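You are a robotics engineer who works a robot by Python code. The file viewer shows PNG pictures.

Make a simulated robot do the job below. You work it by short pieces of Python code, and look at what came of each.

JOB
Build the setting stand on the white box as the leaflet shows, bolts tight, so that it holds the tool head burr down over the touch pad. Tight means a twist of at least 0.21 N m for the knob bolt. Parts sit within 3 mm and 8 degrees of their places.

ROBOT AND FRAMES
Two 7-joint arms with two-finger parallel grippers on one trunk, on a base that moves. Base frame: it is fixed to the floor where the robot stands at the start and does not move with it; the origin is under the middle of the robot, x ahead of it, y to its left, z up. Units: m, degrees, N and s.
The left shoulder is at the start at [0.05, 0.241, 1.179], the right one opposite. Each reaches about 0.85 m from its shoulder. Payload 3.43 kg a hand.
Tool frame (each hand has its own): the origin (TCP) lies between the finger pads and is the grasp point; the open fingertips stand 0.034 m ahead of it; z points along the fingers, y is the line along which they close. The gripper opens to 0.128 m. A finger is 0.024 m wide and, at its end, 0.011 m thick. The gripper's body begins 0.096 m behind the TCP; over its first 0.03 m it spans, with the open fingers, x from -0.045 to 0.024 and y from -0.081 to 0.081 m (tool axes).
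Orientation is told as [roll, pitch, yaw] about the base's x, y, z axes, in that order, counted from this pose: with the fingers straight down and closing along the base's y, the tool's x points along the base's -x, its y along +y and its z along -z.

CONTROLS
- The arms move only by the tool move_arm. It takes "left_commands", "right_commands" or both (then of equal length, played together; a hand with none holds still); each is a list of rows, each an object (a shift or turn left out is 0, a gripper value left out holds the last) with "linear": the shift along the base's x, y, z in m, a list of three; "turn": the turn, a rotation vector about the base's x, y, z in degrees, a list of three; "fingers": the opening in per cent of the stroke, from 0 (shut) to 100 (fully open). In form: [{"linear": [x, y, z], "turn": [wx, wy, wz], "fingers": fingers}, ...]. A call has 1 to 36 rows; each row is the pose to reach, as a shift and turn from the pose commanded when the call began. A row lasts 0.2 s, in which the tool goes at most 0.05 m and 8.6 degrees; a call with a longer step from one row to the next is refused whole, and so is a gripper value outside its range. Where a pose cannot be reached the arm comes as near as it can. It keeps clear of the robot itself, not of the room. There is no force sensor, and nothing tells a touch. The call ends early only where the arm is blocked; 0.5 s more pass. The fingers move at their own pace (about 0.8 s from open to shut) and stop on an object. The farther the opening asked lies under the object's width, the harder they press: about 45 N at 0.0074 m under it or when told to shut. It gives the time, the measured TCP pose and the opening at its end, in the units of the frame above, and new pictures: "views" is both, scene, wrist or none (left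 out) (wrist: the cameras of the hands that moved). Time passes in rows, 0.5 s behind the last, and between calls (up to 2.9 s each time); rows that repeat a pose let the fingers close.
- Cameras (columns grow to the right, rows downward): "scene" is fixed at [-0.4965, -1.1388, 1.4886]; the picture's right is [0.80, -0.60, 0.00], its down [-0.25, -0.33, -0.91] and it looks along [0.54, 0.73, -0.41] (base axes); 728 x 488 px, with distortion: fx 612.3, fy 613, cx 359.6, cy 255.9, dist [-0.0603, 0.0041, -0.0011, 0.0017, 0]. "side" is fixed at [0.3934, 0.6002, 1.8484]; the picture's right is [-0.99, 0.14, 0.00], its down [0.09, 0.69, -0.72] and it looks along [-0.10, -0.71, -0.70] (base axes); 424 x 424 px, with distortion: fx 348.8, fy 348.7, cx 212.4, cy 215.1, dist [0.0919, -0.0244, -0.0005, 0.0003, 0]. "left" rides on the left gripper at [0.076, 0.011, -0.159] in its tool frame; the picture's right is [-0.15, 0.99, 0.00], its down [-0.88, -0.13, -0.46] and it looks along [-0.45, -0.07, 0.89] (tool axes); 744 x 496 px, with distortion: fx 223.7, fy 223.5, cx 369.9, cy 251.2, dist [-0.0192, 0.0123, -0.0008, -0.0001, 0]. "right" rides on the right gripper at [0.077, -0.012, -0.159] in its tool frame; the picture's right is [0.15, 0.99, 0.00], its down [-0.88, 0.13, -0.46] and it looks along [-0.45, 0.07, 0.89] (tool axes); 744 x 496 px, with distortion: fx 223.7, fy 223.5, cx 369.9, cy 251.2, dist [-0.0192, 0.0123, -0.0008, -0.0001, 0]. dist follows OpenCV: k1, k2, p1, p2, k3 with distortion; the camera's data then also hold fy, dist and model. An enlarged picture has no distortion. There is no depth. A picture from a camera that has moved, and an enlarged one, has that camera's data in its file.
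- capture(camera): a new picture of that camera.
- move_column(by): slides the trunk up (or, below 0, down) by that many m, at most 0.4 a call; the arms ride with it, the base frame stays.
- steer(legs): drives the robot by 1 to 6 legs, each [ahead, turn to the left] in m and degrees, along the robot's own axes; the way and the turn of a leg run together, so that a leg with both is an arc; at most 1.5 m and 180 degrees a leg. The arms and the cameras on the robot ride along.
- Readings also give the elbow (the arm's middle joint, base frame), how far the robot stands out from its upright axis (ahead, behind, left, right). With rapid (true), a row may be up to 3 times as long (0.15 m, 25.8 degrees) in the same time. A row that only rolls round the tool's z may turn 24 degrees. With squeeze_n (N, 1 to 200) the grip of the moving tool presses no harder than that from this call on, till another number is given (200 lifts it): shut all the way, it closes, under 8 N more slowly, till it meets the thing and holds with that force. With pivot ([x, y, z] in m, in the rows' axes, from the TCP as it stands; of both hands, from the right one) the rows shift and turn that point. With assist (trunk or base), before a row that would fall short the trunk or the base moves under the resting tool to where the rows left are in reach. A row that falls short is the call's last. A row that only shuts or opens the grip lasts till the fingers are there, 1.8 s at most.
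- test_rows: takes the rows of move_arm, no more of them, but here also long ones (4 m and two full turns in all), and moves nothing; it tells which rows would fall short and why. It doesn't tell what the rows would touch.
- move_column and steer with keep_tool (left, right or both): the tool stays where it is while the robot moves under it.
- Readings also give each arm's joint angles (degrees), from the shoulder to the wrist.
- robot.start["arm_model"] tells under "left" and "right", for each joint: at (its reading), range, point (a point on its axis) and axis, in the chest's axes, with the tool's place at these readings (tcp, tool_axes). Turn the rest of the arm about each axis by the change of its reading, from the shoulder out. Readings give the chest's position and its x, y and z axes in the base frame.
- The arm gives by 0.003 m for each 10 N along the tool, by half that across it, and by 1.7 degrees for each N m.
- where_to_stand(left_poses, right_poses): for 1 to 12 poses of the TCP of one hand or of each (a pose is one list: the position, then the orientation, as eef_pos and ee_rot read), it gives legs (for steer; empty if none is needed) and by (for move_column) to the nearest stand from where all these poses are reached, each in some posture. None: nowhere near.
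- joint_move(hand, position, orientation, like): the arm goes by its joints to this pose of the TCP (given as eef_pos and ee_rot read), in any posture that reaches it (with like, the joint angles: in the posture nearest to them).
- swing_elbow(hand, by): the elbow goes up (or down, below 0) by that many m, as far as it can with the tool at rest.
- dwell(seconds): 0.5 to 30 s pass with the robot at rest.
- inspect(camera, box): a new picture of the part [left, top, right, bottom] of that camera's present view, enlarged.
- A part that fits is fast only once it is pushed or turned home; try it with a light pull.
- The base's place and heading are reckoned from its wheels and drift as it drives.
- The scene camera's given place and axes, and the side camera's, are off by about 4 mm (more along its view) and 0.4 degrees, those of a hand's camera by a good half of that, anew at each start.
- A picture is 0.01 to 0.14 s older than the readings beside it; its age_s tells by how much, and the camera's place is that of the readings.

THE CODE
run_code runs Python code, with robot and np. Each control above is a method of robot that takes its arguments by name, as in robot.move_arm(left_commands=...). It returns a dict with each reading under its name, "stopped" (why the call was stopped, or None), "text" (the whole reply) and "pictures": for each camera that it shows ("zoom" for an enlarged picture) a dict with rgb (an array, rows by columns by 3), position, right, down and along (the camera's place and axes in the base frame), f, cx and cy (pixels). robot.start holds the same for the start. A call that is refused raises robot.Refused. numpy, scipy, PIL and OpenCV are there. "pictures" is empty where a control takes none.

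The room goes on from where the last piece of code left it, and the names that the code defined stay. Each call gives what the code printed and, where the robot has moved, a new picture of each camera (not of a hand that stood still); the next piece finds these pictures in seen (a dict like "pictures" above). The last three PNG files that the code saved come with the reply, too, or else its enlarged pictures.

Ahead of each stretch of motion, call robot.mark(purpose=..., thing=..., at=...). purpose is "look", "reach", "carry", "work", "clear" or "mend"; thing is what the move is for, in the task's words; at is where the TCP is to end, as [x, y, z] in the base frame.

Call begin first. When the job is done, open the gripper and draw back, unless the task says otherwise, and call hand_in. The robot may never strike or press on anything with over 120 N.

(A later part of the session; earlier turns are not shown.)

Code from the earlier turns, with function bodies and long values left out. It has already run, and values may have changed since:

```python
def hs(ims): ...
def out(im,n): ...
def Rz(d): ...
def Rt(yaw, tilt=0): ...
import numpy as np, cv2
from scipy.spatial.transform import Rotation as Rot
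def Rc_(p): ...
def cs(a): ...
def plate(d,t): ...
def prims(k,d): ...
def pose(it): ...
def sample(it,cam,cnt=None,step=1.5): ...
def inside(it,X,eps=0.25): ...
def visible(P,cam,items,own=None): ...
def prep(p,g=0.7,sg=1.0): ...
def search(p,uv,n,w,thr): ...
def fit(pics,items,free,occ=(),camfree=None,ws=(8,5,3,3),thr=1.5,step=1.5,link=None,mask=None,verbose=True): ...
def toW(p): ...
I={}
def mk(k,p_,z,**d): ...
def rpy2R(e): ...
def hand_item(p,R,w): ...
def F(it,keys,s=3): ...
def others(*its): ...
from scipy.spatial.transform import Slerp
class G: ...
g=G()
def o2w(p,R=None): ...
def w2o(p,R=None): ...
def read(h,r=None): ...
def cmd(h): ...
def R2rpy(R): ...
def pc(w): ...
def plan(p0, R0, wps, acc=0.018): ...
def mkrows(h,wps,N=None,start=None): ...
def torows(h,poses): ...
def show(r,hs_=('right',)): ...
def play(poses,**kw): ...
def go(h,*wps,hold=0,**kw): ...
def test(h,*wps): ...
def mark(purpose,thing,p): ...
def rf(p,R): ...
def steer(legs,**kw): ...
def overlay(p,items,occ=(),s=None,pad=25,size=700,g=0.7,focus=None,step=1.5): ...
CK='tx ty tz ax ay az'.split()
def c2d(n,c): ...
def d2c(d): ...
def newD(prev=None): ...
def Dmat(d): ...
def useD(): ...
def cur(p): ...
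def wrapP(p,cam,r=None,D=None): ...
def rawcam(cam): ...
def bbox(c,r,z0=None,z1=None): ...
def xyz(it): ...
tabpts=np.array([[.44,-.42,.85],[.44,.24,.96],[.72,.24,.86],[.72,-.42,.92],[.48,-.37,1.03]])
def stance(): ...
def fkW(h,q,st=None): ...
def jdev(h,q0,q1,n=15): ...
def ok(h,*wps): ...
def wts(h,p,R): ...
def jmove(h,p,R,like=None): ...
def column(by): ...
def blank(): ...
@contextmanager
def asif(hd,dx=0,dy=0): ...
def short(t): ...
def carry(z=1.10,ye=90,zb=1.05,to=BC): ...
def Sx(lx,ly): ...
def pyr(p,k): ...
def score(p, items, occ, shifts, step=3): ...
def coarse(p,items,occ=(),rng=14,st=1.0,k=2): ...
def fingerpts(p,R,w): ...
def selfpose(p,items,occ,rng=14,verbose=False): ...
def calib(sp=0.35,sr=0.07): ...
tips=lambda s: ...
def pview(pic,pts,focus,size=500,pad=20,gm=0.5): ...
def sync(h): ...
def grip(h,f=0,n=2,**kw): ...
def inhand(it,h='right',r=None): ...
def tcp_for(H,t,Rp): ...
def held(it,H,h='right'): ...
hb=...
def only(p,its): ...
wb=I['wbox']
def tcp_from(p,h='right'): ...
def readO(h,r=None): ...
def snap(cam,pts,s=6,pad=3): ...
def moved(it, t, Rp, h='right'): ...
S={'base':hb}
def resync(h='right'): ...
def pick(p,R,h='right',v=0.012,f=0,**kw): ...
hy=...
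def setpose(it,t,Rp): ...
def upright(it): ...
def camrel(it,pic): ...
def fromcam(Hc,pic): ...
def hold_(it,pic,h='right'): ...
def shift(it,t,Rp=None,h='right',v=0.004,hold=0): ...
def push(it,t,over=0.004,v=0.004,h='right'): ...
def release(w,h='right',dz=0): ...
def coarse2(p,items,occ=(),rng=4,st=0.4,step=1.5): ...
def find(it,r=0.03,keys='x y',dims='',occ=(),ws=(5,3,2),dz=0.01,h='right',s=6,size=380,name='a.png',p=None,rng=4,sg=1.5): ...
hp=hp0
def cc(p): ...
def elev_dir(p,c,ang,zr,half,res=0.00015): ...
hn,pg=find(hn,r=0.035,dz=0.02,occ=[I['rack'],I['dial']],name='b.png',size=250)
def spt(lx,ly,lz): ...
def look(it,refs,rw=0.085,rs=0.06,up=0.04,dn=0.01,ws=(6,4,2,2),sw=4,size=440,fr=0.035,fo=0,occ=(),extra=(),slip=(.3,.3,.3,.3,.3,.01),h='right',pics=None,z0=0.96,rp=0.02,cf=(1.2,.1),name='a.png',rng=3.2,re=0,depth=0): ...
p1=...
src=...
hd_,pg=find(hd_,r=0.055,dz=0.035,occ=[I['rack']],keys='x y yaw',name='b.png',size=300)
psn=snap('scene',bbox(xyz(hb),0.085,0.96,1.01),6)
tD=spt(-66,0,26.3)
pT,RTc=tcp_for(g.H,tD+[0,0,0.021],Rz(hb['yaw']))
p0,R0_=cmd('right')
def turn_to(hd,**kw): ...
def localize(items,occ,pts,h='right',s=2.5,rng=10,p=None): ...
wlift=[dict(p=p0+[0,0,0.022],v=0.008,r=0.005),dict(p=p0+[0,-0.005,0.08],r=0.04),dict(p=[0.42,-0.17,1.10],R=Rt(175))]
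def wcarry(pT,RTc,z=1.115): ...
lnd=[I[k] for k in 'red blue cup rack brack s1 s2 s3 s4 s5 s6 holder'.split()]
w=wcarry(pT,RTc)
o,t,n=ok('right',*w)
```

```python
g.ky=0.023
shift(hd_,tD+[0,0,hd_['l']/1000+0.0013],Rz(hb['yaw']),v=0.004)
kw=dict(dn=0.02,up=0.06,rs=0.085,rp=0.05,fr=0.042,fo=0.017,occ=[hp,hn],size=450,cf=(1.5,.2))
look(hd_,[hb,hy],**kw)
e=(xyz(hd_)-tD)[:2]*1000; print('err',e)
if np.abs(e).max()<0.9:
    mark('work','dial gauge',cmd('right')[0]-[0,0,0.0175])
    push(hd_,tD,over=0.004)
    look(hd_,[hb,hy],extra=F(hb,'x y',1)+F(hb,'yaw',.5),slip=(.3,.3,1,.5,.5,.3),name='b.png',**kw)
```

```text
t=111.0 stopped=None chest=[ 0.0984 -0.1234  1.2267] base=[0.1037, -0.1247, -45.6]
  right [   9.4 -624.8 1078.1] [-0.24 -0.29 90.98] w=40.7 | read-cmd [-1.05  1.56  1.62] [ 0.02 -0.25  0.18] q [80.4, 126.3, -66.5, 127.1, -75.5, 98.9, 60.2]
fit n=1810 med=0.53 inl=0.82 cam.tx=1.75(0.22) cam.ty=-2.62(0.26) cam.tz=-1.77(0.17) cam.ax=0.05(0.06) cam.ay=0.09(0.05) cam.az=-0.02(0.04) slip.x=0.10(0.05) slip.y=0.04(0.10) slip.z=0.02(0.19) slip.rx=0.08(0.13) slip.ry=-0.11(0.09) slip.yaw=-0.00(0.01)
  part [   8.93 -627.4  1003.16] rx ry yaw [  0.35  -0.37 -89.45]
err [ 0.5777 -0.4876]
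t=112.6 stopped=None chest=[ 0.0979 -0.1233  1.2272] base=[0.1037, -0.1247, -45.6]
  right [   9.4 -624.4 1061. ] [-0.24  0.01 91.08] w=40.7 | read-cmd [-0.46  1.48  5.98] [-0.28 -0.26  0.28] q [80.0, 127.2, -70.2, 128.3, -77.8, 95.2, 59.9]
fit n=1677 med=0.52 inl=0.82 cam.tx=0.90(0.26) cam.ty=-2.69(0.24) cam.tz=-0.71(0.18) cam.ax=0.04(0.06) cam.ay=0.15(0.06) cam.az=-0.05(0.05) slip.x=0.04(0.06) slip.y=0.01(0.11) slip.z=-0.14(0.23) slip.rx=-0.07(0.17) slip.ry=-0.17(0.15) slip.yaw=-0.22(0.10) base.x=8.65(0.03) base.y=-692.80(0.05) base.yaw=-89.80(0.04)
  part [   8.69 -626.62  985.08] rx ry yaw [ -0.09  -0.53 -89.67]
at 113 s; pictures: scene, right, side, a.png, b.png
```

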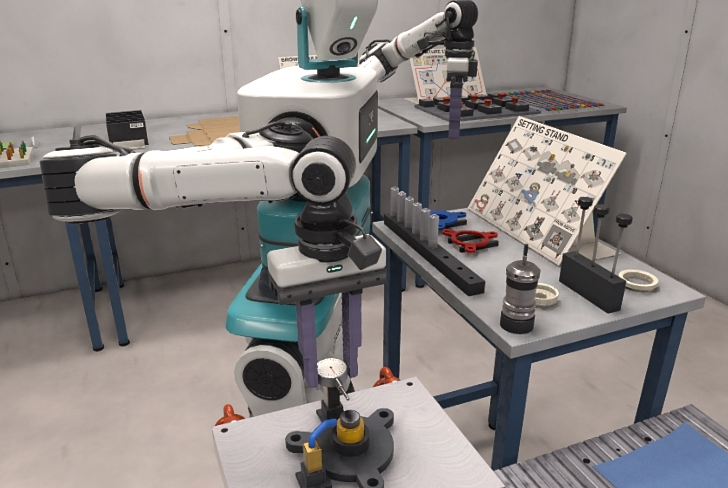

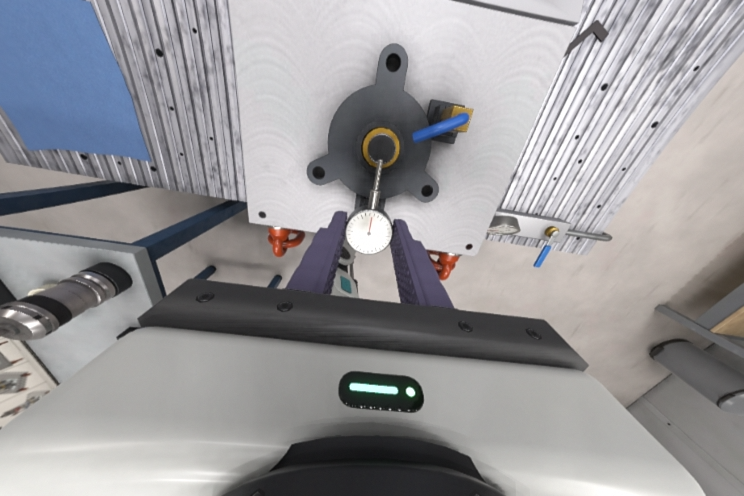

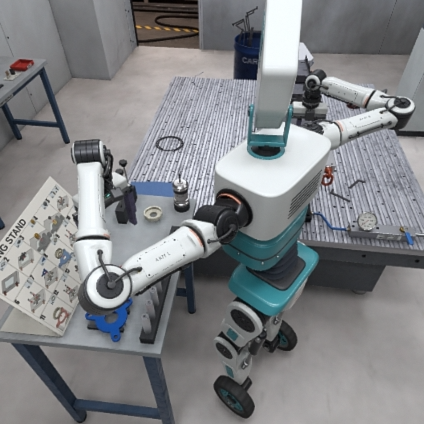

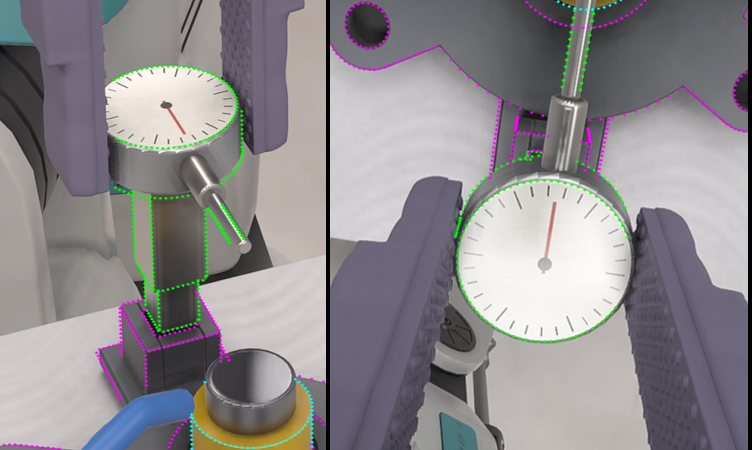

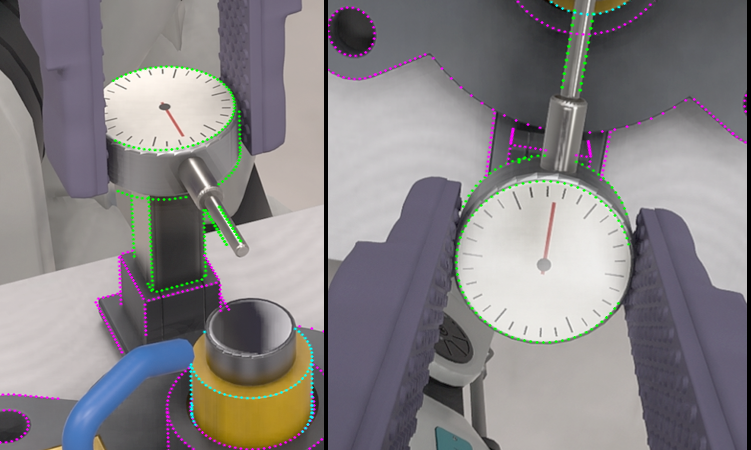

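```python
S['dial']=hd_; hd_.update(rx=0,ry=0,z=985.5)
for i in range(1,7): I['s%d'%i].update(z=879.5,h=78.7,l=3.7,R=10.95,r=5.7,ri=3.3,l2=3.7)
def ride(p,R,hd_from,hd_to):
    # where a pose lies before the base turns from hd_from to hd_to, if it is to lie at (p,R) afterwards
    s=stance(); c=np.array([s[0],s[1],0]); M=Rz(hd_from-hd_to); return M@(np.array(p)-c)+c,M@R
def tl(names): return [I[k] for k in names.split()]
g.left='red blue cup rack brack s1 s2 s3 s4 s5 s6 holder'.split()
def fetch_path(P,R,hdg,zt,zh,f,up=0.06,mid=None):
    p0,R0_=cmd('right'); pa,Ra=ride([P[0],P[1],zt],R,stance()[2],hdg)
    w=[dict(p=p0+[0,0,up],r=0.03,v=0.035)]
    if mid is not None: w.append(dict(p=mid,R=Slerp([0,1],Rot.from_matrix([R0_,Ra]))(0.5).as_matrix(),r=0.1,f=f))
    return w+[dict(p=pa,R=Ra,f=f)]
P_=xyz(I['s1'])
mark('clear','dial gauge',cmd('right')[0]+[0,0,0.05])
release(0.054,dz=0.004)
w=fetch_path(P_,Rt(270),-5,1.08,0.99,pc(0.038),up=0.05,mid=[0.27,-0.52,1.11])
print(ok('right',*w)[1:],w[-1]['p'])
mark('reach','spacer',[P_[0],P_[1],0.964])
go('right',*w)
turn_to(-5)
localize(tl(' '.join(g.left)),[I['tool'],I['table']],tabpts,s=2); resync()
w=[dict(p=[P_[0],P_[1],1.04],R=Rt(270),r=0.02),dict(p=[P_[0],P_[1],1.002],v=0.025)]
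o,t,n=ok('right',*w); print(t,n)
if o:
    go('right',*w)
    hs1,p1=find(I['s1'],r=0.05,dz=0.04,occ=[I['rack'],I['s2']],size=500)
```

```text
t=113.7 stopped=None chest=[ 0.0975 -0.1246  1.2276] base=[0.1037, -0.1247, -45.6]
  right [   8.7 -624.5 1059.9] [-0.14  0.01 90.88] w=53.7 | read-cmd [-1.16  1.41  0.88] [-0.28 -0.16  0.08] q [79.8, 127.2, -70.2, 128.4, -77.8, 95.3, 60.0]
('every row is in reach', 23) [ 0.4735 -0.1959  1.08  ]
t=118.7 stopped=None chest=[ 0.0966 -0.1255  1.2326] base=[0.1037, -0.1247, -45.6]
  right [ 472.3 -192.9 1080.4] [  -0.36   -0.09 -117.02] w=38.0 | read-cmd [-1.15  3.02  0.44] [ 0.08  0.36 -0.2 ] q [96.2, -6.0, -80.4, 88.3, -83.7, 99.1, 0.4]
t=120.5 stopped=None chest=[ 0.0967 -0.1258  1.2326] base=[0.0958, -0.1257, -19.7]
  left [ 453.5  246.9 1168. ] [ 0.19 -0.14 -5.12] w=127.8 | read-cmd [0. 0. 0.] [0. 0. 0.] q [156.3, 84.1, -122.7, 122.5, -65.9, 114.4, -137.3]
  right [ 477.1  -32.  1080.4] [ -0.16  -0.01 -90.72] w=38.0 | read-cmd [0. 0. 0.] [0. 0. 0.] q [96.2, -5.8, -80.4, 88.5, -83.9, 99.0, -0.1]
stance [ 0.1212 -0.1031 -5.3227  1.232 ]
fit n=1480 med=0.28 inl=0.92 D.x=-2.90(0.59) D.y=-8.50(0.68) D.yaw=-0.27(0.06)
  cam 0 [ 0.   -0.2   0.41] [-0.045 -0.001 -0.002]
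  D change [1.24, -2.29, 0.1] score 1.89 stance [ 0.1224 -0.1054 -5.2215  1.232 ]
every row is in reach 4
t=122.4 stopped=None chest=[ 0.0967 -0.1253  1.2326] base=[0.0958, -0.1256, -19.7]
  right [ 476.9  -26.6 1005.4] [ -0.16  -0.01 -89.92] w=38.0 | read-cmd [-1.21  0.49  3.4 ] [-0.01  0.16  0.08] q [89.3, -5.7, -87.7, 90.1, -90.5, 92.2, 0.5]
fit n=202 med=0.31 inl=0.88 s1.x=479.06(0.04) s1.y=-28.79(0.07)
at 122 s; pictures: scene, right, left, side, a.png
```

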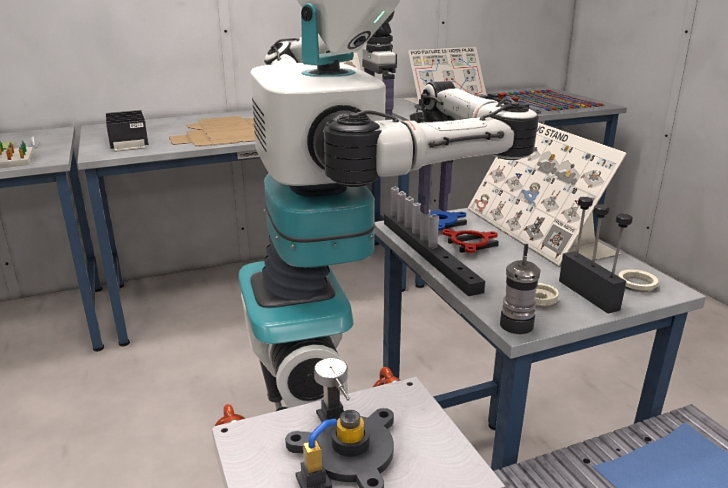

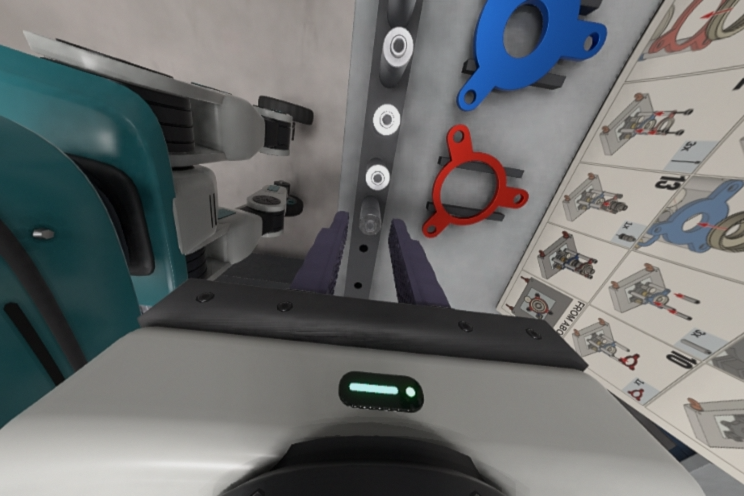

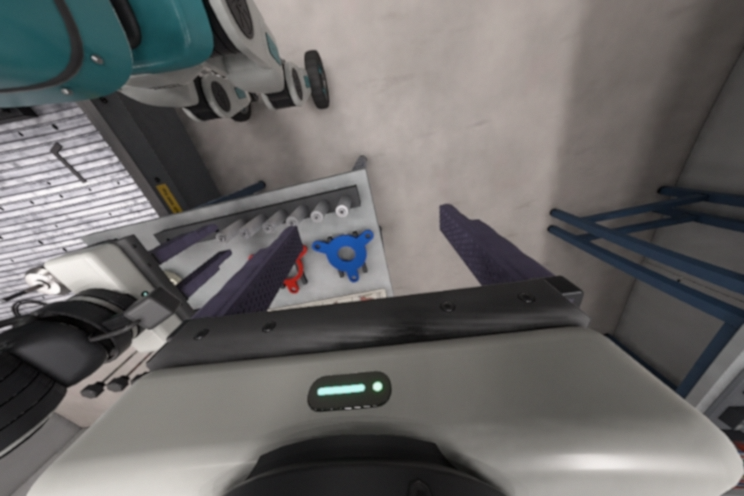

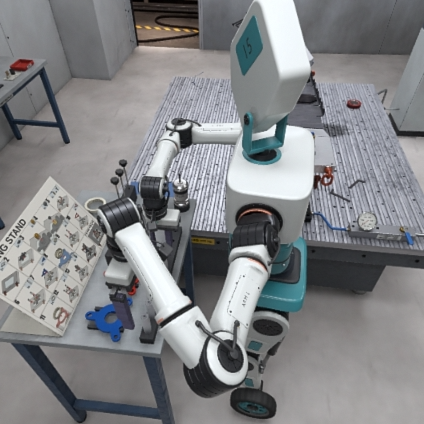

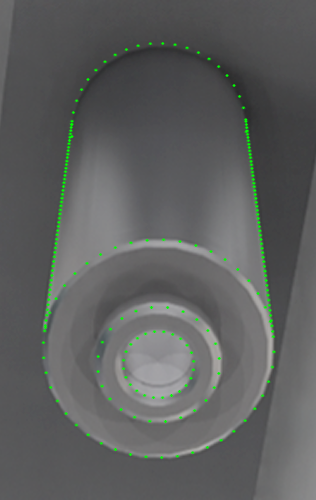

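```python
pick([hs1['x']/1000,hs1['y']/1000,0.964],Rt(270),v=0.015)
hs1,pg=find(hs1,r=0.05,dz=0.04,occ=[I['rack'],I['s2']],name='b.png',size=300); hold_(hs1,pg); print(g.H[0]*1000)
g.left.remove('s1')
def lobe(a,z): return spt(68*np.cos(np.radians(a)),68*np.sin(np.radians(a)),z)
tS=lobe(120,14.3); print(tS,lobe(240,14.3),lobe(0,14.3))
RTc=Rt(180)@(Rt(270).T@g.H[1].T).T if False else None
def upR(yaw):
    # tool orientation near Rt(yaw) that holds the part upright
    R=Rt(yaw); z=(R@g.H[1])[:,2]; ax=np.cross(z,[0,0,1.]); return Rot.from_rotvec(ax).as_matrix()@R
RTc=upR(180); pT=tS+[0,0,0.010]-RTc@g.H[0]; p0,R0_=cmd('right')
mark('carry','spacer',pT-[0,0,0.01])
go('right',dict(p=p0+[0,0,0.012],v=0.006,r=0.004),dict(p=p0+[0,0,0.08],r=0.04),dict(p=p0+[-0.03,-0.06,0.15],R=Rt(255)))
def wc(pT,RTc,z,mid=(0.26,-0.53)): return [dict(p=[mid[0],mid[1],z],R=Slerp([0,1],Rot.from_matrix([cmd('right')[1],RTc]))(0.5).as_matrix(),r=0.12),dict(p=[pT[0],pT[1],z],R=RTc,r=0.03),dict(p=pT,v=0.018)]
for hdg in (-25,-32,-40,-50):
    with asif(hdg):
        print(hdg,[short(ok('right',*wc(q+[0,0,0.01]-RTc@g.H[0],RTc,z),dict(p=q-RTc@g.H[0]-[0,0,.005]))[1]) for q,z in((tS,1.12),(lobe(240,14.3),1.15),(lobe(0,14.3),1.13))])
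```

```text
t=124.3 stopped=None chest=[ 0.0966 -0.1253  1.2326] base=[0.0958, -0.1256, -19.7]
  right [478.5 -30.6 963.7] [  0.14  -0.21 -89.92] w=21.1 | read-cmd [-0.56 -1.86 -0.29] [-0.21 -0.14  0.08] q [85.8, -5.1, -92.0, 90.3, -94.4, 88.6, 0.2]
fit n=112 med=0.43 inl=0.79 s1.x=478.99(0.06) s1.y=-27.54(0.07)
[ 1.5783 -0.0294 83.2837]
[ 0.0674 -0.6586  0.9737] [-0.0504 -0.659   0.9737] [ 0.0089 -0.7608  0.9737]
t=126.2 stopped=None chest=[ 0.097  -0.1252  1.2314] base=[0.0958, -0.1256, -19.7]
  right [ 449.9  -91.  1115.8] [   0.04   -0.1  -105.12] w=21.1 | read-cmd [ 0.81 -2.17  1.8 ] [-0.11 -0.01 -0.12] q [102.2, 5.4, -79.2, 102.4, -75.4, 98.9, 19.1]
-25 ['every row is in reach', 'row 11, 12, 13, 14, 15, 16, 17, 18, 19, 20, 21, 22 (row 11: joint 6 at its end; short by 0.021 m and 2.0 degrees', 'every row is in reach']
-32 ['every row is in reach', 'row 11, 12, 13, 14, 15, 16, 17, 18, 19, 20, 21 (row 11: joint 6 at its end; short by 0.007 m and 1.0 degrees', 'every row is in reach']
-40 ['every row is in reach', 'row 12, 13, 14, 15, 16, 17, 18, 19, 20 (row 12: joint 6 at its end; short by 0.028 m and 2.0 degrees', 'every row is in reach']
-50 ['every row is in reach', 'row 14, 15, 16 (row 14: joint 1, 6 at its end; short by 0.029 m and 1.0 degrees', 'every row is in reach']
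at 126 s; pictures: scene, right, side, b.png
```

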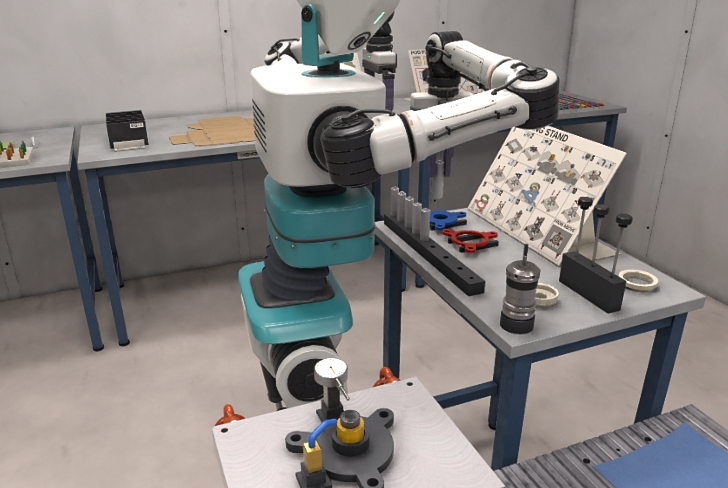

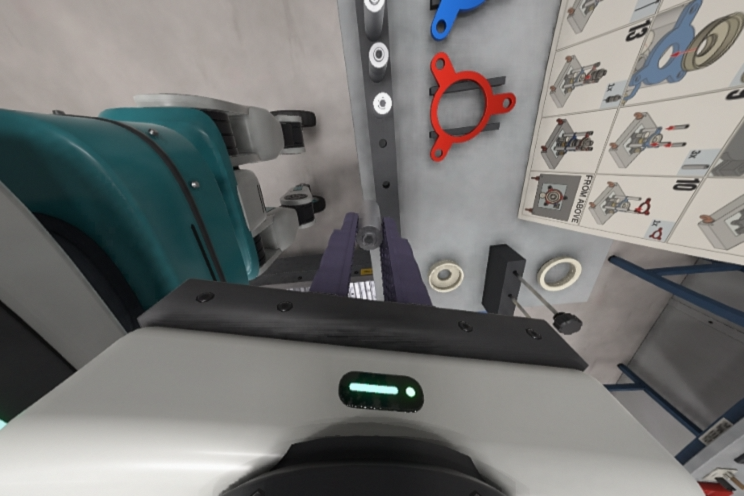

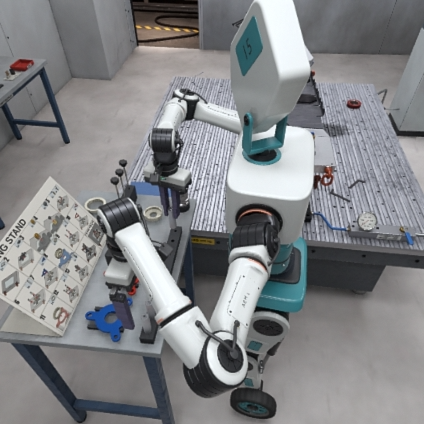

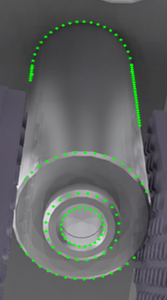

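```python
def loc():
    localize(tl(' '.join(g.left))+[wb],[I['tool'],I['table']]+([held(g.it,g.H)] if g.it else [])+list(S.values()),np.vstack([tabpts,[[.15,-.58,.96],[.15,-.7,.96]]]),s=2); resync()
g.it=hs1
turn_to(-30); loc()
w=wc(pT,RTc,1.115); o,t,n=ok('right',*w); print(t,n)
SK=dict(dn=0.008,up=0.085,rs=0.085,rp=0.015,fr=0.022,fo=0.003,size=450,cf=(1.5,.2))
if o:
    go('right',*w,hold=1)
    look(hs1,[hb,hy],occ=[hp,hn,hd_],extra=F(hs1,'l2',1),slip=(.3,.3,.3,.5,.5,.01),depth=1.2,rng=5,**SK); print(tS)
```

```text
t=128.0 stopped=None chest=[ 0.0973 -0.1247  1.2314] base=[0.0973, -0.1239, -45.1]
  left [ 568.6   77.8 1167.1] [  0.21  -0.24 -29.42] w=127.8 | read-cmd [0. 0. 0.] [0. 0. 0.] q [156.1, 84.1, -122.4, 122.4, -65.9, 114.6, -137.3]
  right [ 426.5 -231.1 1113.5] [   0.04   -0.08 -130.22] w=21.1 | read-cmd [0. 0. 0.] [0. 0. 0.] q [102.1, 5.4, -79.2, 102.3, -75.5, 98.8, 19.0]
stance [  0.1228  -0.1042 -31.2057   1.2308]
fit n=516 med=0.17 inl=0.95 D.x=-3.59(0.64) D.y=-4.84(0.85) D.yaw=-0.93(0.07)
  cam 0 [ 0.01 -0.18  0.36] [ 0.011 -0.029 -0.014]
  D change [-0.69, 3.66, -0.08] score 1.87 stance [  0.1221  -0.1005 -31.2822   1.2308]
every row is in reach 16
t=132.2 stopped=None chest=[ 0.0973 -0.1242  1.2332] base=[0.0973, -0.1239, -45.1]
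  right [  66.3 -657.3 1070. ] [   0.01   -0.06 -179.88] w=21.1 | read-cmd [0.13 1.01 2.97] [ 0.19 -0.14  0.12] q [85.5, 113.3, -71.9, 121.1, -81.1, 101.1, -22.2]
fit n=1225 med=0.53 inl=0.82 cam.tx=2.62(0.59) cam.ty=-1.25(0.63) cam.tz=-0.65(0.32) cam.ax=0.05(0.12) cam.ay=0.05(0.12) cam.az=-0.20(0.07) slip.x=0.05(0.12) slip.y=-0.21(0.06) slip.z=0.03(0.28) slip.rx=0.26(0.11) slip.ry=0.02(0.14) slip.yaw=-0.00(0.01) slip.d=-0.58(0.47) s1.l2=3.70(1.00)
  part [  68.12 -661.69  987.33] rx ry yaw [  0.51  -0.08 -89.82]
[ 0.0674 -0.6586  0.9737]
at 132 s; pictures: scene, right, left, side, a.png
```

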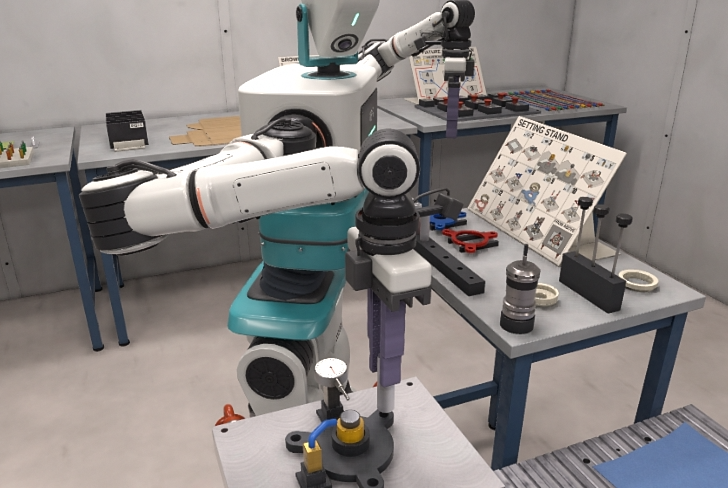

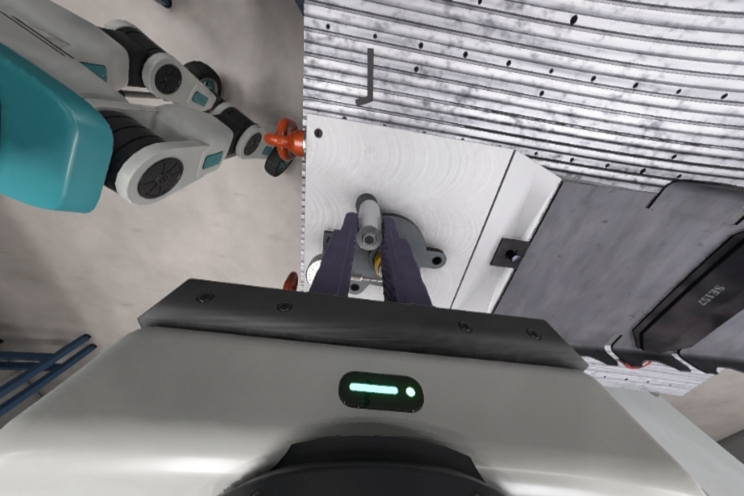

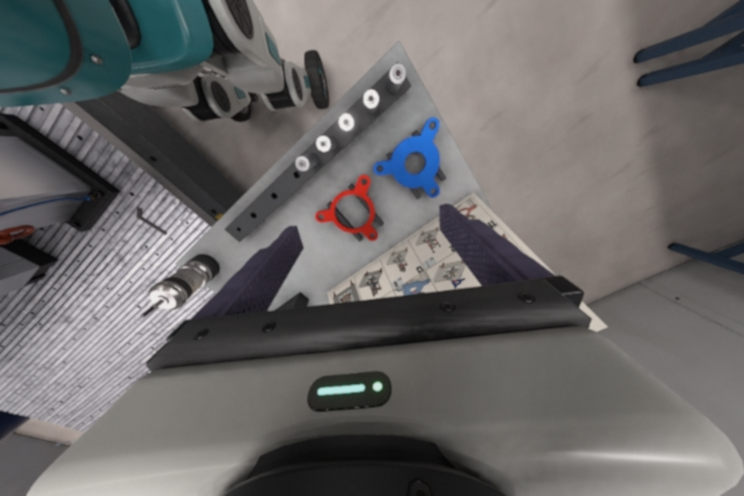

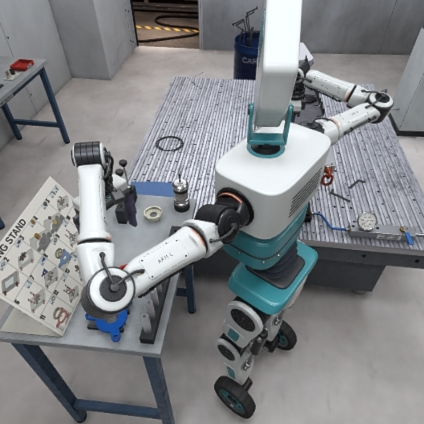

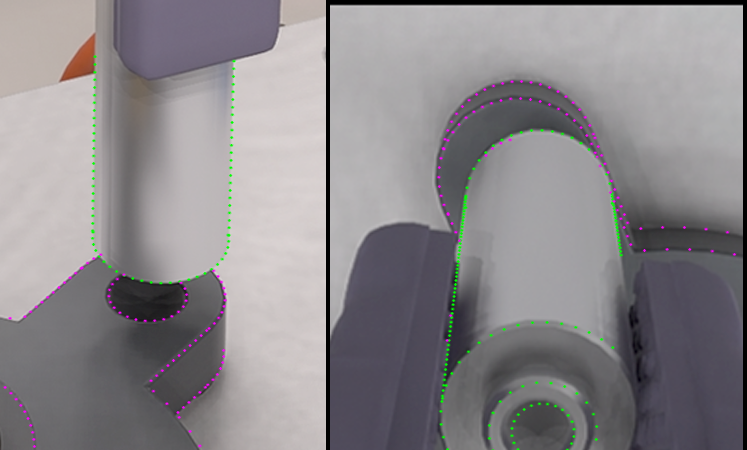

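```python
def seat(it,t,gap,refs,occ,over=0.003,tol=0.9,Rp=None,thing='spacer',ext=None,**kw):
    for k in range(2):
        shift(it,t+[0,0,gap],upright(it) if Rp is None else Rp,v=0.004)
        look(it,refs,occ=occ,**kw); e=(xyz(it)-t)[:2]*1000; print('err',e)
        if np.abs(e).max()<tol: break
    else: return False
    mark('work',thing,cmd('right')[0]-[0,0,gap]); push(it,t,over=over)
    look(it,refs,occ=occ,extra=ext if ext is not None else F(hb,'x y',1)+F(hb,'yaw',.5),slip=(.3,.3,.7,.5,.5,.1),name='b.png',**kw); print('end err',(xyz(it)-t)*1000); return True
seat(hs1,tS,0.0058,[hb,hy,wb],[hp,hn,hd_],rw=0.15,sw=3,**SK)
```

```text
t=133.1 stopped=None chest=[ 0.0972 -0.1242  1.2332] base=[0.0973, -0.1239, -45.1]
  right [  64.3 -654.1 1062.5] [  0.51  -0.26 179.92] w=21.1 | read-cmd [-1.21  0.41  3.32] [ 0.2  -0.02 -0.08] q [85.1, 114.1, -73.1, 122.7, -82.0, 99.4, -21.7]
fit n=1436 med=0.44 inl=0.85 cam.tx=3.29(0.54) cam.ty=0.40(0.51) cam.tz=0.15(0.19) cam.ax=0.02(0.10) cam.ay=-0.07(0.10) cam.az=-0.24(0.06) slip.x=0.12(0.11) slip.y=0.04(0.08) slip.z=0.20(0.19) slip.rx=0.02(0.12) slip.ry=-0.07(0.13) slip.yaw=0.00(0.01)
  part [  67.07 -658.84  979.58] rx ry yaw [  0.25  -0.06 -89.82]
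err [-0.3473 -0.2353]
t=134.1 stopped=None chest=[ 0.0979 -0.1248  1.2331] base=[0.0973, -0.1239, -45.1]
  right [  63.6 -654.2 1055.5] [  0.61  -0.26 179.92] w=21.1 | read-cmd [-2.25  0.1   5.2 ] [ 0.1  -0.02 -0.08] q [84.6, 114.4, -74.0, 122.9, -82.5, 98.0, -21.8]
fit n=1388 med=0.47 inl=0.87 cam.tx=4.46(0.58) cam.ty=-0.25(0.56) cam.tz=-0.61(0.21) cam.ax=-0.01(0.11) cam.ay=0.01(0.11) cam.az=-0.18(0.07) slip.x=0.08(0.12) slip.y=0.00(0.08) slip.z=0.32(0.24) slip.rx=-0.01(0.13) slip.ry=0.15(0.16) slip.yaw=0.00(0.10) base.x=8.57(0.03) base.y=-692.82(0.05) base.yaw=-89.76(0.04)
  part [  67.22 -658.75  974.16] rx ry yaw [  0.15   0.13 -89.83]
end err [-0.2015 -0.1473  0.4628]
at 134 s; pictures: scene, right, side, a.png, b.png
```

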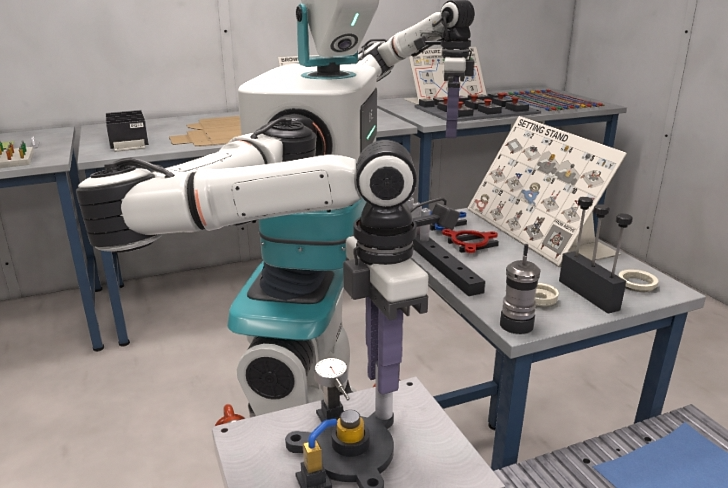

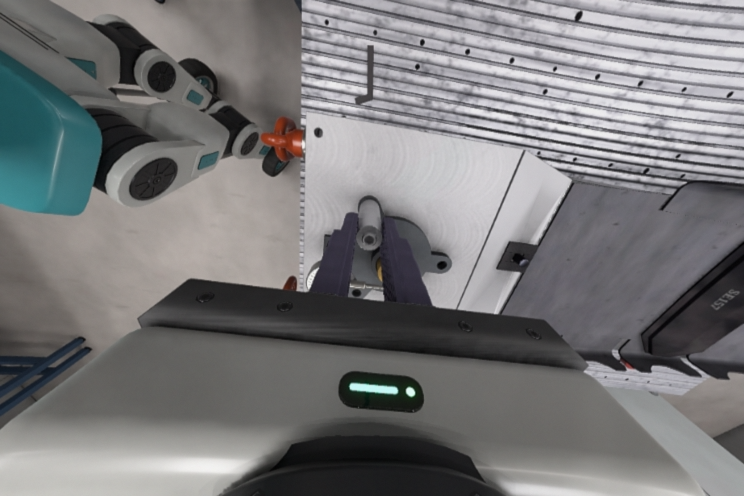

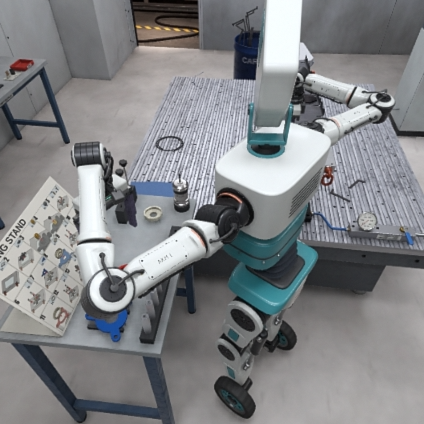

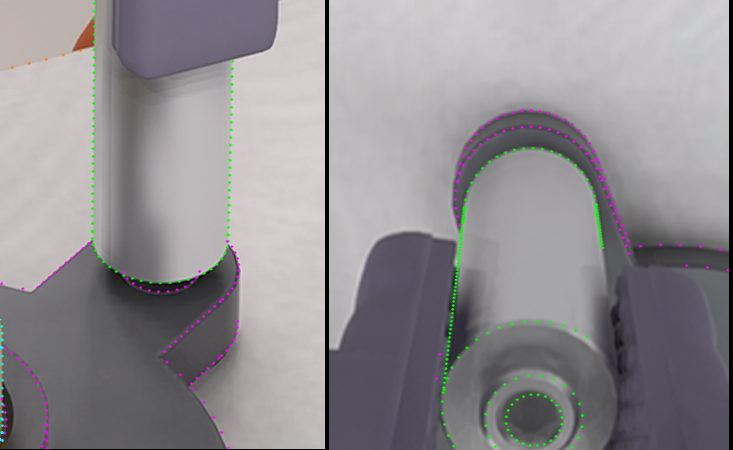

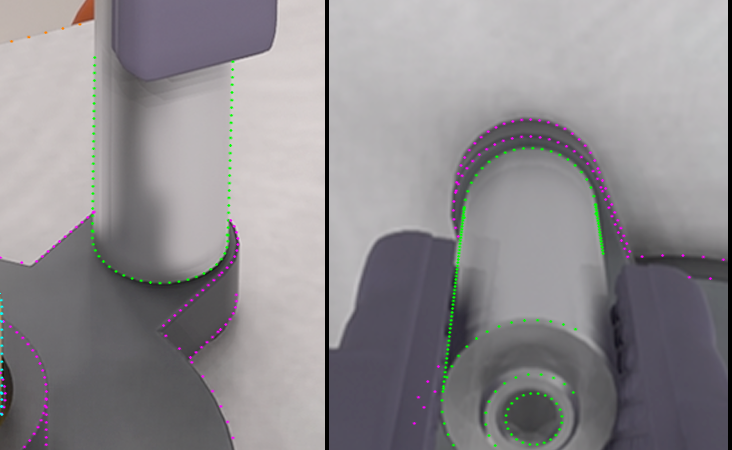

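```python
def done_(it,name,w,thing,dz=0.0025):
    S[name]=it; it.update(rx=0,ry=0); g.it=None
    mark('clear',thing,cmd('right')[0]+[0,0,0.05]); release(w,dz=dz)
def get_spacer(n,hdg,zr=1.02,up=0.055,mid=[0.27,-0.52,1.11],mid2=True):
    P_=xyz(I[n]); mark('reach','spacer',[P_[0],P_[1],0.964])
    w=fetch_path(P_,Rt(270),hdg,zr,0,pc(0.038),up=up,mid=mid)
    if mid2: e=w[-1]; w.insert(-1,dict(p=[e['p'][0]-0.05,e['p'][1]-0.06,1.09],R=Rz(-12)@e['R'],r=0.06))
    o,t,nn=ok('right',*w); assert o,t
    go('right',*w); turn_to(hdg); loc()
    nb=[I[k] for k in g.left if k!=n and k[0]=='s']
    it,p1=find(I[n],r=0.05,dz=0.04,occ=[I['rack']]+nb,size=300)
    pT=[it['x']/1000,it['y']/1000,0.964]; resync(); o,t,nn=ok('right',dict(p=pT,R=Rt(270))); assert o,t
    assert np.linalg.norm((cmd('right')[0]-pT)[:2])<0.03
    pick(pT,Rt(270),v=0.02)
    it,pg=find(it,r=0.05,dz=0.04,occ=[I['rack']]+nb,name='b.png',size=300); hold_(it,pg); print('in hand',g.H[0]*1000,g.last['right_width'])
    g.left.remove(n); g.it=it; return it
done_(hs1,'s1',0.036,'spacer')
hs2=get_spacer('s2',1)
tS=lobe(240,14.3); RTc=upR(180); pT=tS+[0,0,0.010]-RTc@g.H[0]; p0,R0_=cmd('right')
mark('carry','spacer',pT-[0,0,0.01])
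go('right',dict(p=p0+[0,0,0.012],v=0.006,r=0.004),dict(p=p0+[0,0,0.07],r=0.04),dict(p=p0+[-0.03,-0.06,0.13],R=Rt(255)))
def wc2(pT,RTc,z): return [dict(p=[0.24,-0.50,z],R=Slerp([0,1],Rot.from_matrix([cmd('right')[1],RTc]))(0.5).as_matrix(),r=0.1),dict(p=[-0.045,-0.545,z],R=RTc,r=0.035),dict(p=[pT[0]-0.008,pT[1]+0.03,z-0.015],r=0.02,v=0.03),dict(p=pT+[0,0,0.012],v=0.02,r=0.008),dict(p=pT,v=0.01)]
for hdg in (-35,-45,-55,-62,-68):
    with asif(hdg):
        print(hdg,short(ok('right',*wc2(pT,RTc,1.10),dict(p=pT-[0,0,.015]),dict(p=pT+[0,0,.045]))[1]),'|',short(ok('right',*wc(pT,RTc,1.165),dict(p=pT-[0,0,.015]))[1]))
```

```text
t=135.0 stopped=None chest=[ 0.098  -0.1243  1.2323] base=[0.0973, -0.124, -45.1]
  right [  65.9 -656.  1056. ] [  0.51  -0.26 179.92] w=36.1 | read-cmd [ 0.04 -1.7   3.2 ] [ 0.2  -0.02 -0.08] q [84.5, 114.2, -74.0, 122.9, -82.6, 98.0, -21.6]
t=139.2 stopped=None chest=[ 0.0969 -0.1244  1.2288] base=[0.0973, -0.1239, -45.1]
  right [ 484.8 -188.3 1023.7] [  -0.26    0.21 -122.48] w=37.9 | read-cmd [-1.26  1.77  3.75] [ 0.32  0.11 -0.2 ] q [93.5, -5.9, -87.7, 87.6, -86.4, 91.8, 5.1]
t=141.3 stopped=None chest=[ 0.097  -0.1247  1.2288] base=[0.0953, -0.1241, -13.2]
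  left [ 411.2  285.2 1166.7] [ 0.29 -0.04  1.52] w=127.8 | read-cmd [0. 0. 0.] [0. 0. 0.] q [156.2, 84.0, -122.1, 122.3, -65.6, 114.8, -137.3]
  right [ 476.7   14.6 1024.7] [ -0.26   0.09 -90.88] w=37.9 | read-cmd [0. 0. 0.] [0. 0. 0.] q [93.5, -5.9, -87.8, 87.5, -86.3, 91.9, 5.0]
stance [ 0.1217 -0.1007  1.3515  1.2282]
fit n=1379 med=0.37 inl=0.88 D.x=-2.06(0.59) D.y=-8.86(0.67) D.yaw=0.06(0.06)
  cam 0 [ 0.    0.06 -0.04] [-0.049  0.016  0.003]
  D change [1.54, -4.01, 0.26] score 1.94 stance [ 0.1233 -0.1047  1.6088  1.2282]
fit n=196 med=0.34 inl=0.92 s2.x=478.43(0.04) s2.y=17.73(0.07)
t=144.1 stopped=None chest=[ 0.0969 -0.1244  1.2287] base=[0.0953, -0.124, -13.2]
  right [478.   15.3 966.8] [  0.14  -0.01 -89.89] w=20.8 | read-cmd [-0.38 -2.45  2.8 ] [-0.01 -0.14  0.11] q [88.5, -5.7, -93.3, 87.9, -91.5, 86.8, 5.1]
fit n=106 med=0.51 inl=0.80 s2.x=479.36(0.06) s2.y=14.84(0.08)
in hand [-0.491   0.259  86.7403] 0.0208
t=146.0 stopped=None chest=[ 0.097  -0.1244  1.2288] base=[0.0953, -0.124, -13.2]
  right [ 447.8  -44.2 1095.9] [   0.24   -0.1  -104.99] w=20.8 | read-cmd [-0.67 -1.91  1.89] [-0.16 -0.21  0.01] q [100.5, 4.1, -80.7, 102.0, -77.7, 97.7, 26.1]
-35 every row is in reach | row 12, 13, 14, 15, 16, 17, 18, 19, 20, 21 (row 12: joint 1, 6 at its end; short by 0.044 m and 2.0 degrees
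-45 every row is in reach | row 13, 14, 15, 16, 17, 18, 19, 20 (row 13: joint 1, 6 at its end; short by 0.041 m and 2.0 degrees
-55 every row is in reach | every row is in reach
-62 every row is in reach | every row is in reach
-68 every row is in reach | every row is in reach
at 146 s; pictures: scene, right, left, side, a.png, b.png
```

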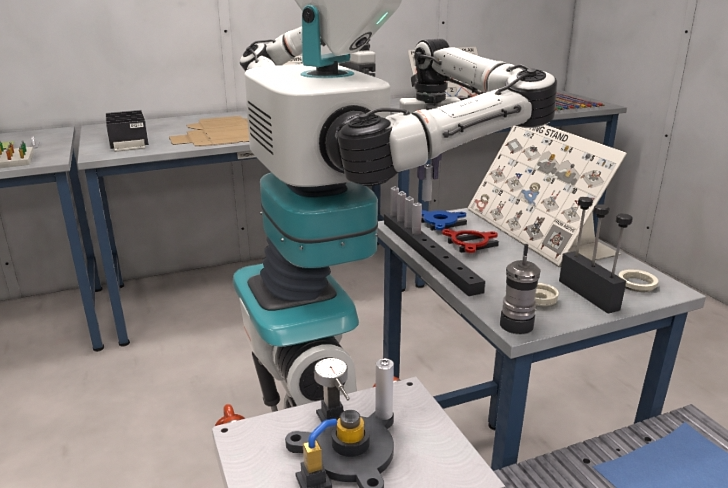

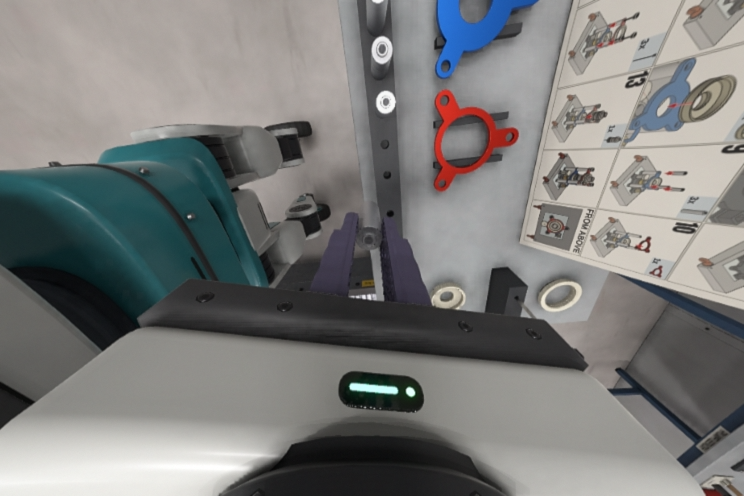

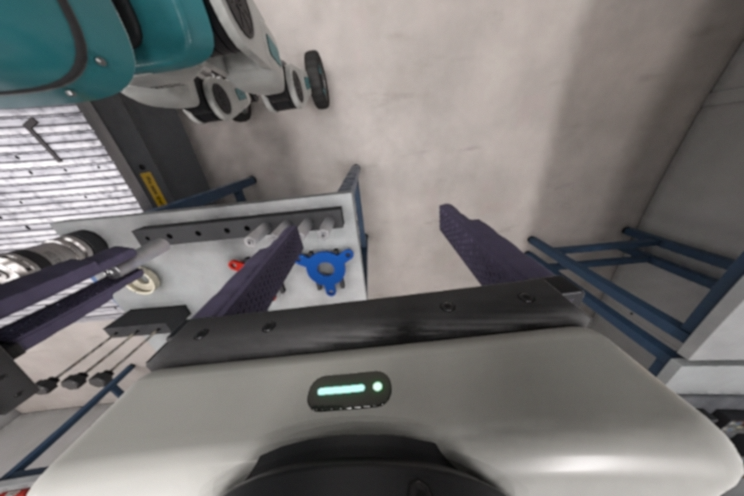

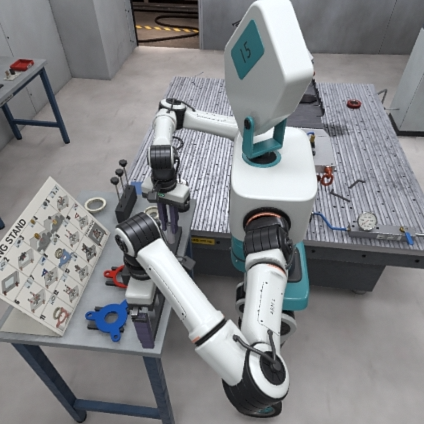

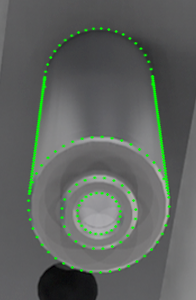

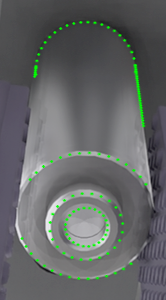

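```python
import re as _re
def look(it,refs,rw=0.085,rs=0.06,up=0.04,dn=0.01,ws=(6,4,2,2),sw=4,size=440,fr=0.035,fo=0,occ=(),extra=(),slip=(.3,.3,.3,.3,.3,.01),h='right',pics=None,z0=0.96,rp=0.02,cf=(1.2,.1),name='a.png',rng=5,re=0,depth=0,zt=0.03):
    c=xyz(S['base'])
    if pics is None:
        t=xyz(held(it,g.H,h))
        pw_=snap(h,np.vstack([bbox(c,rw,z0,z0+zt),bbox(t,rp,t[2]-dn,t[2]+up)]),sw)
        ps_=snap('scene',np.vstack([bbox(c,rs,z0,z0+zt),bbox(t,rp,t[2]-dn,t[2]+up)]),6)
    else: ps_,pw_=pics
    A=dict(k='cal',n='cam',**{k:0 for k in CK}); SL=dict(k='cal',n='slip',x=0,y=0,z=0,rx=0,ry=0,yaw=0,d=0)
    hand0=ps_['occ'][1 if h=='right' else 0]; T0=pw_['tcp'][0]; pw_.pop('adj',None); c0=cur(pw_); h0=c0['occ'][0]; hrel=(Rc_(c0).T@(xyz(h0)-c0['position']),Rc_(c0).T@h0['R0'])
    pw_=dict(pw_); pw_.pop('tcp'); hi=dict(h0); pw_['occ']=[hi]; ps_=dict(ps_); ps_['occ']=[hi]
    def link():
        pw_['adj']=d2c(A); t,Rp=fromcam((g.Hc[0]*(1+SL['d']/1000/np.linalg.norm(g.Hc[0])),g.Hc[1]),pw_); M=Rot.from_rotvec(np.radians([SL['rx'],SL['ry'],SL['yaw']])).as_matrix(); pv=t+Rp@g.piv
        setpose(it,pv+M@(t-pv)+xyz(SL),M@Rp); t,Rp=fromcam(hrel,pw_); hi.update(x=t[0]*1000,y=t[1]*1000,z=t[2]*1000,R0=Rp)
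    link()
    if re:
        sh=coarse2(pw_,[it],occ,re,0.3); it['x']+=sh[0]; it['y']+=sh[1]; g.Hc=camrel(it,pw_); print('re',sh)
    sh=coarse2(pw_,list(refs),[it]+list(occ),rng,max(0.4,rng/10),3); A.update(zip(CK[:3],Rc_(cur(pw_)).T@(-sh))); link()
    fit([pw_],list(refs),F(A,'tx ty tz',cf[0]*1.5)+F(A,'ax ay az',cf[1]),occ=[it]+list(occ),link=link,ws=(8,5,3),step=3,verbose=False)
    if depth:
        u=xyz(it)-cur(pw_)['position']; u/=np.linalg.norm(u); ds=np.arange(-4,4.01,0.25); s_=score(ps_,[it],list(refs)+list(occ),[d*u for d in ds],1.0); SL['d']=float(ds[s_.argmax()]); link()
    fit([ps_,pw_],list(refs)+[it],F(A,'tx ty tz',cf[0])+F(A,'ax ay az',cf[1])+[(SL,k,s) for k,s in zip('x y z rx ry yaw'.split(),slip)]+([(SL,'d',depth)] if depth else [])+list(extra),occ=occ,link=link,ws=ws)
    g.Hc=camrel(it,pw_); g.true=(xyz(hi),hi['R0']); t,Rp=pose(it); g.H=(hi['R0'].T@(t-xyz(hi)),hi['R0'].T@Rp); g.view=(ps_,pw_); q=dict(pw_); q['tcp']=[T0]; g.raw=(dict(ps_,occ=[hand0,hand0]),q)
    print('  part',(xyz(it)*1000).round(2),'rx ry yaw',np.round([it['rx'],it['ry'],it['yaw']],2),'inhand',(g.H[0]*1000).round(1))
    out(hs([overlay(c_,[it]+list(refs),occ=occ,size=size,focus=bbox(xyz(it)+[0,0,fo],fr)) for c_ in (ps_,pw_)]),name)
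turn_to(-57); loc()
w=wc(pT+[0,0,0.003],RTc,1.165); o,t,n=ok('right',*w); print(t,n)
if o:
    go('right',*w,hold=1)
    look(hs2,[hb,hy,wb],rw=0.15,sw=3,occ=[hp,hn,hd_,hs1],slip=(.3,.3,.3,.5,.5,.01),depth=1.5,rng=7,**SK); print(tS)
```

```text
t=149.1 stopped=None chest=[ 0.0971 -0.1243  1.2288] base=[0.0966, -0.1254, -71.1]
  left [ 604.  -137.1 1167.7] [  0.13  -0.13 -55.49] w=127.8 | read-cmd [0. 0. 0.] [0. 0. 0.] q [156.0, 83.9, -122.0, 122.2, -65.7, 114.8, -137.3]
  right [ 346.7 -346.2 1095.8] [   0.12   -0.07 -163.09] w=20.8 | read-cmd [0. 0. 0.] [0. 0. 0.] q [100.5, 4.1, -80.8, 101.9, -77.7, 97.6, 26.0]
stance [  0.1234  -0.1042 -57.6229   1.2282]
fit n=183 med=0.19 inl=0.95 D.x=-2.81(0.69) D.y=-6.79(0.89) D.yaw=-1.72(0.09)
  cam 0 [-0.04 -0.09  0.09] [-0.002 -0.011  0.004]
  D change [-0.75, 2.07, -0.45] score 1.45 stance [  0.1226  -0.1021 -58.0689   1.2282]
every row is in reach 18
t=153.0 stopped=None chest=[ 0.0968 -0.1245  1.229 ] base=[0.0966, -0.1254, -71.1]
  right [ -49.4 -659.8 1071.6] [   0.41    0.04 -179.97] w=20.8 | read-cmd [ 0.4  -1.3  -1.86] [-0.2  -0.13  0.03] q [102.7, 82.5, -89.1, 107.1, -84.6, 102.3, -33.1]
fit n=1729 med=0.52 inl=0.82 cam.tx=1.05(0.31) cam.ty=0.59(0.32) cam.tz=1.12(0.18) cam.ax=0.02(0.07) cam.ay=0.00(0.06) cam.az=-0.14(0.04) slip.x=0.26(0.12) slip.y=0.09(0.10) slip.z=-0.10(0.28) slip.rx=0.24(0.16) slip.ry=-0.10(0.15) slip.yaw=0.00(0.01) slip.d=-3.49(0.39)
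  part [ -50.29 -661.42  987.91] rx ry yaw [  0.18  -0.16 -90.02] inhand [ 0.9 -0.2 83.5]
[-0.0505 -0.6591  0.9737]
at 153 s; pictures: scene, right, left, side, a.png
```

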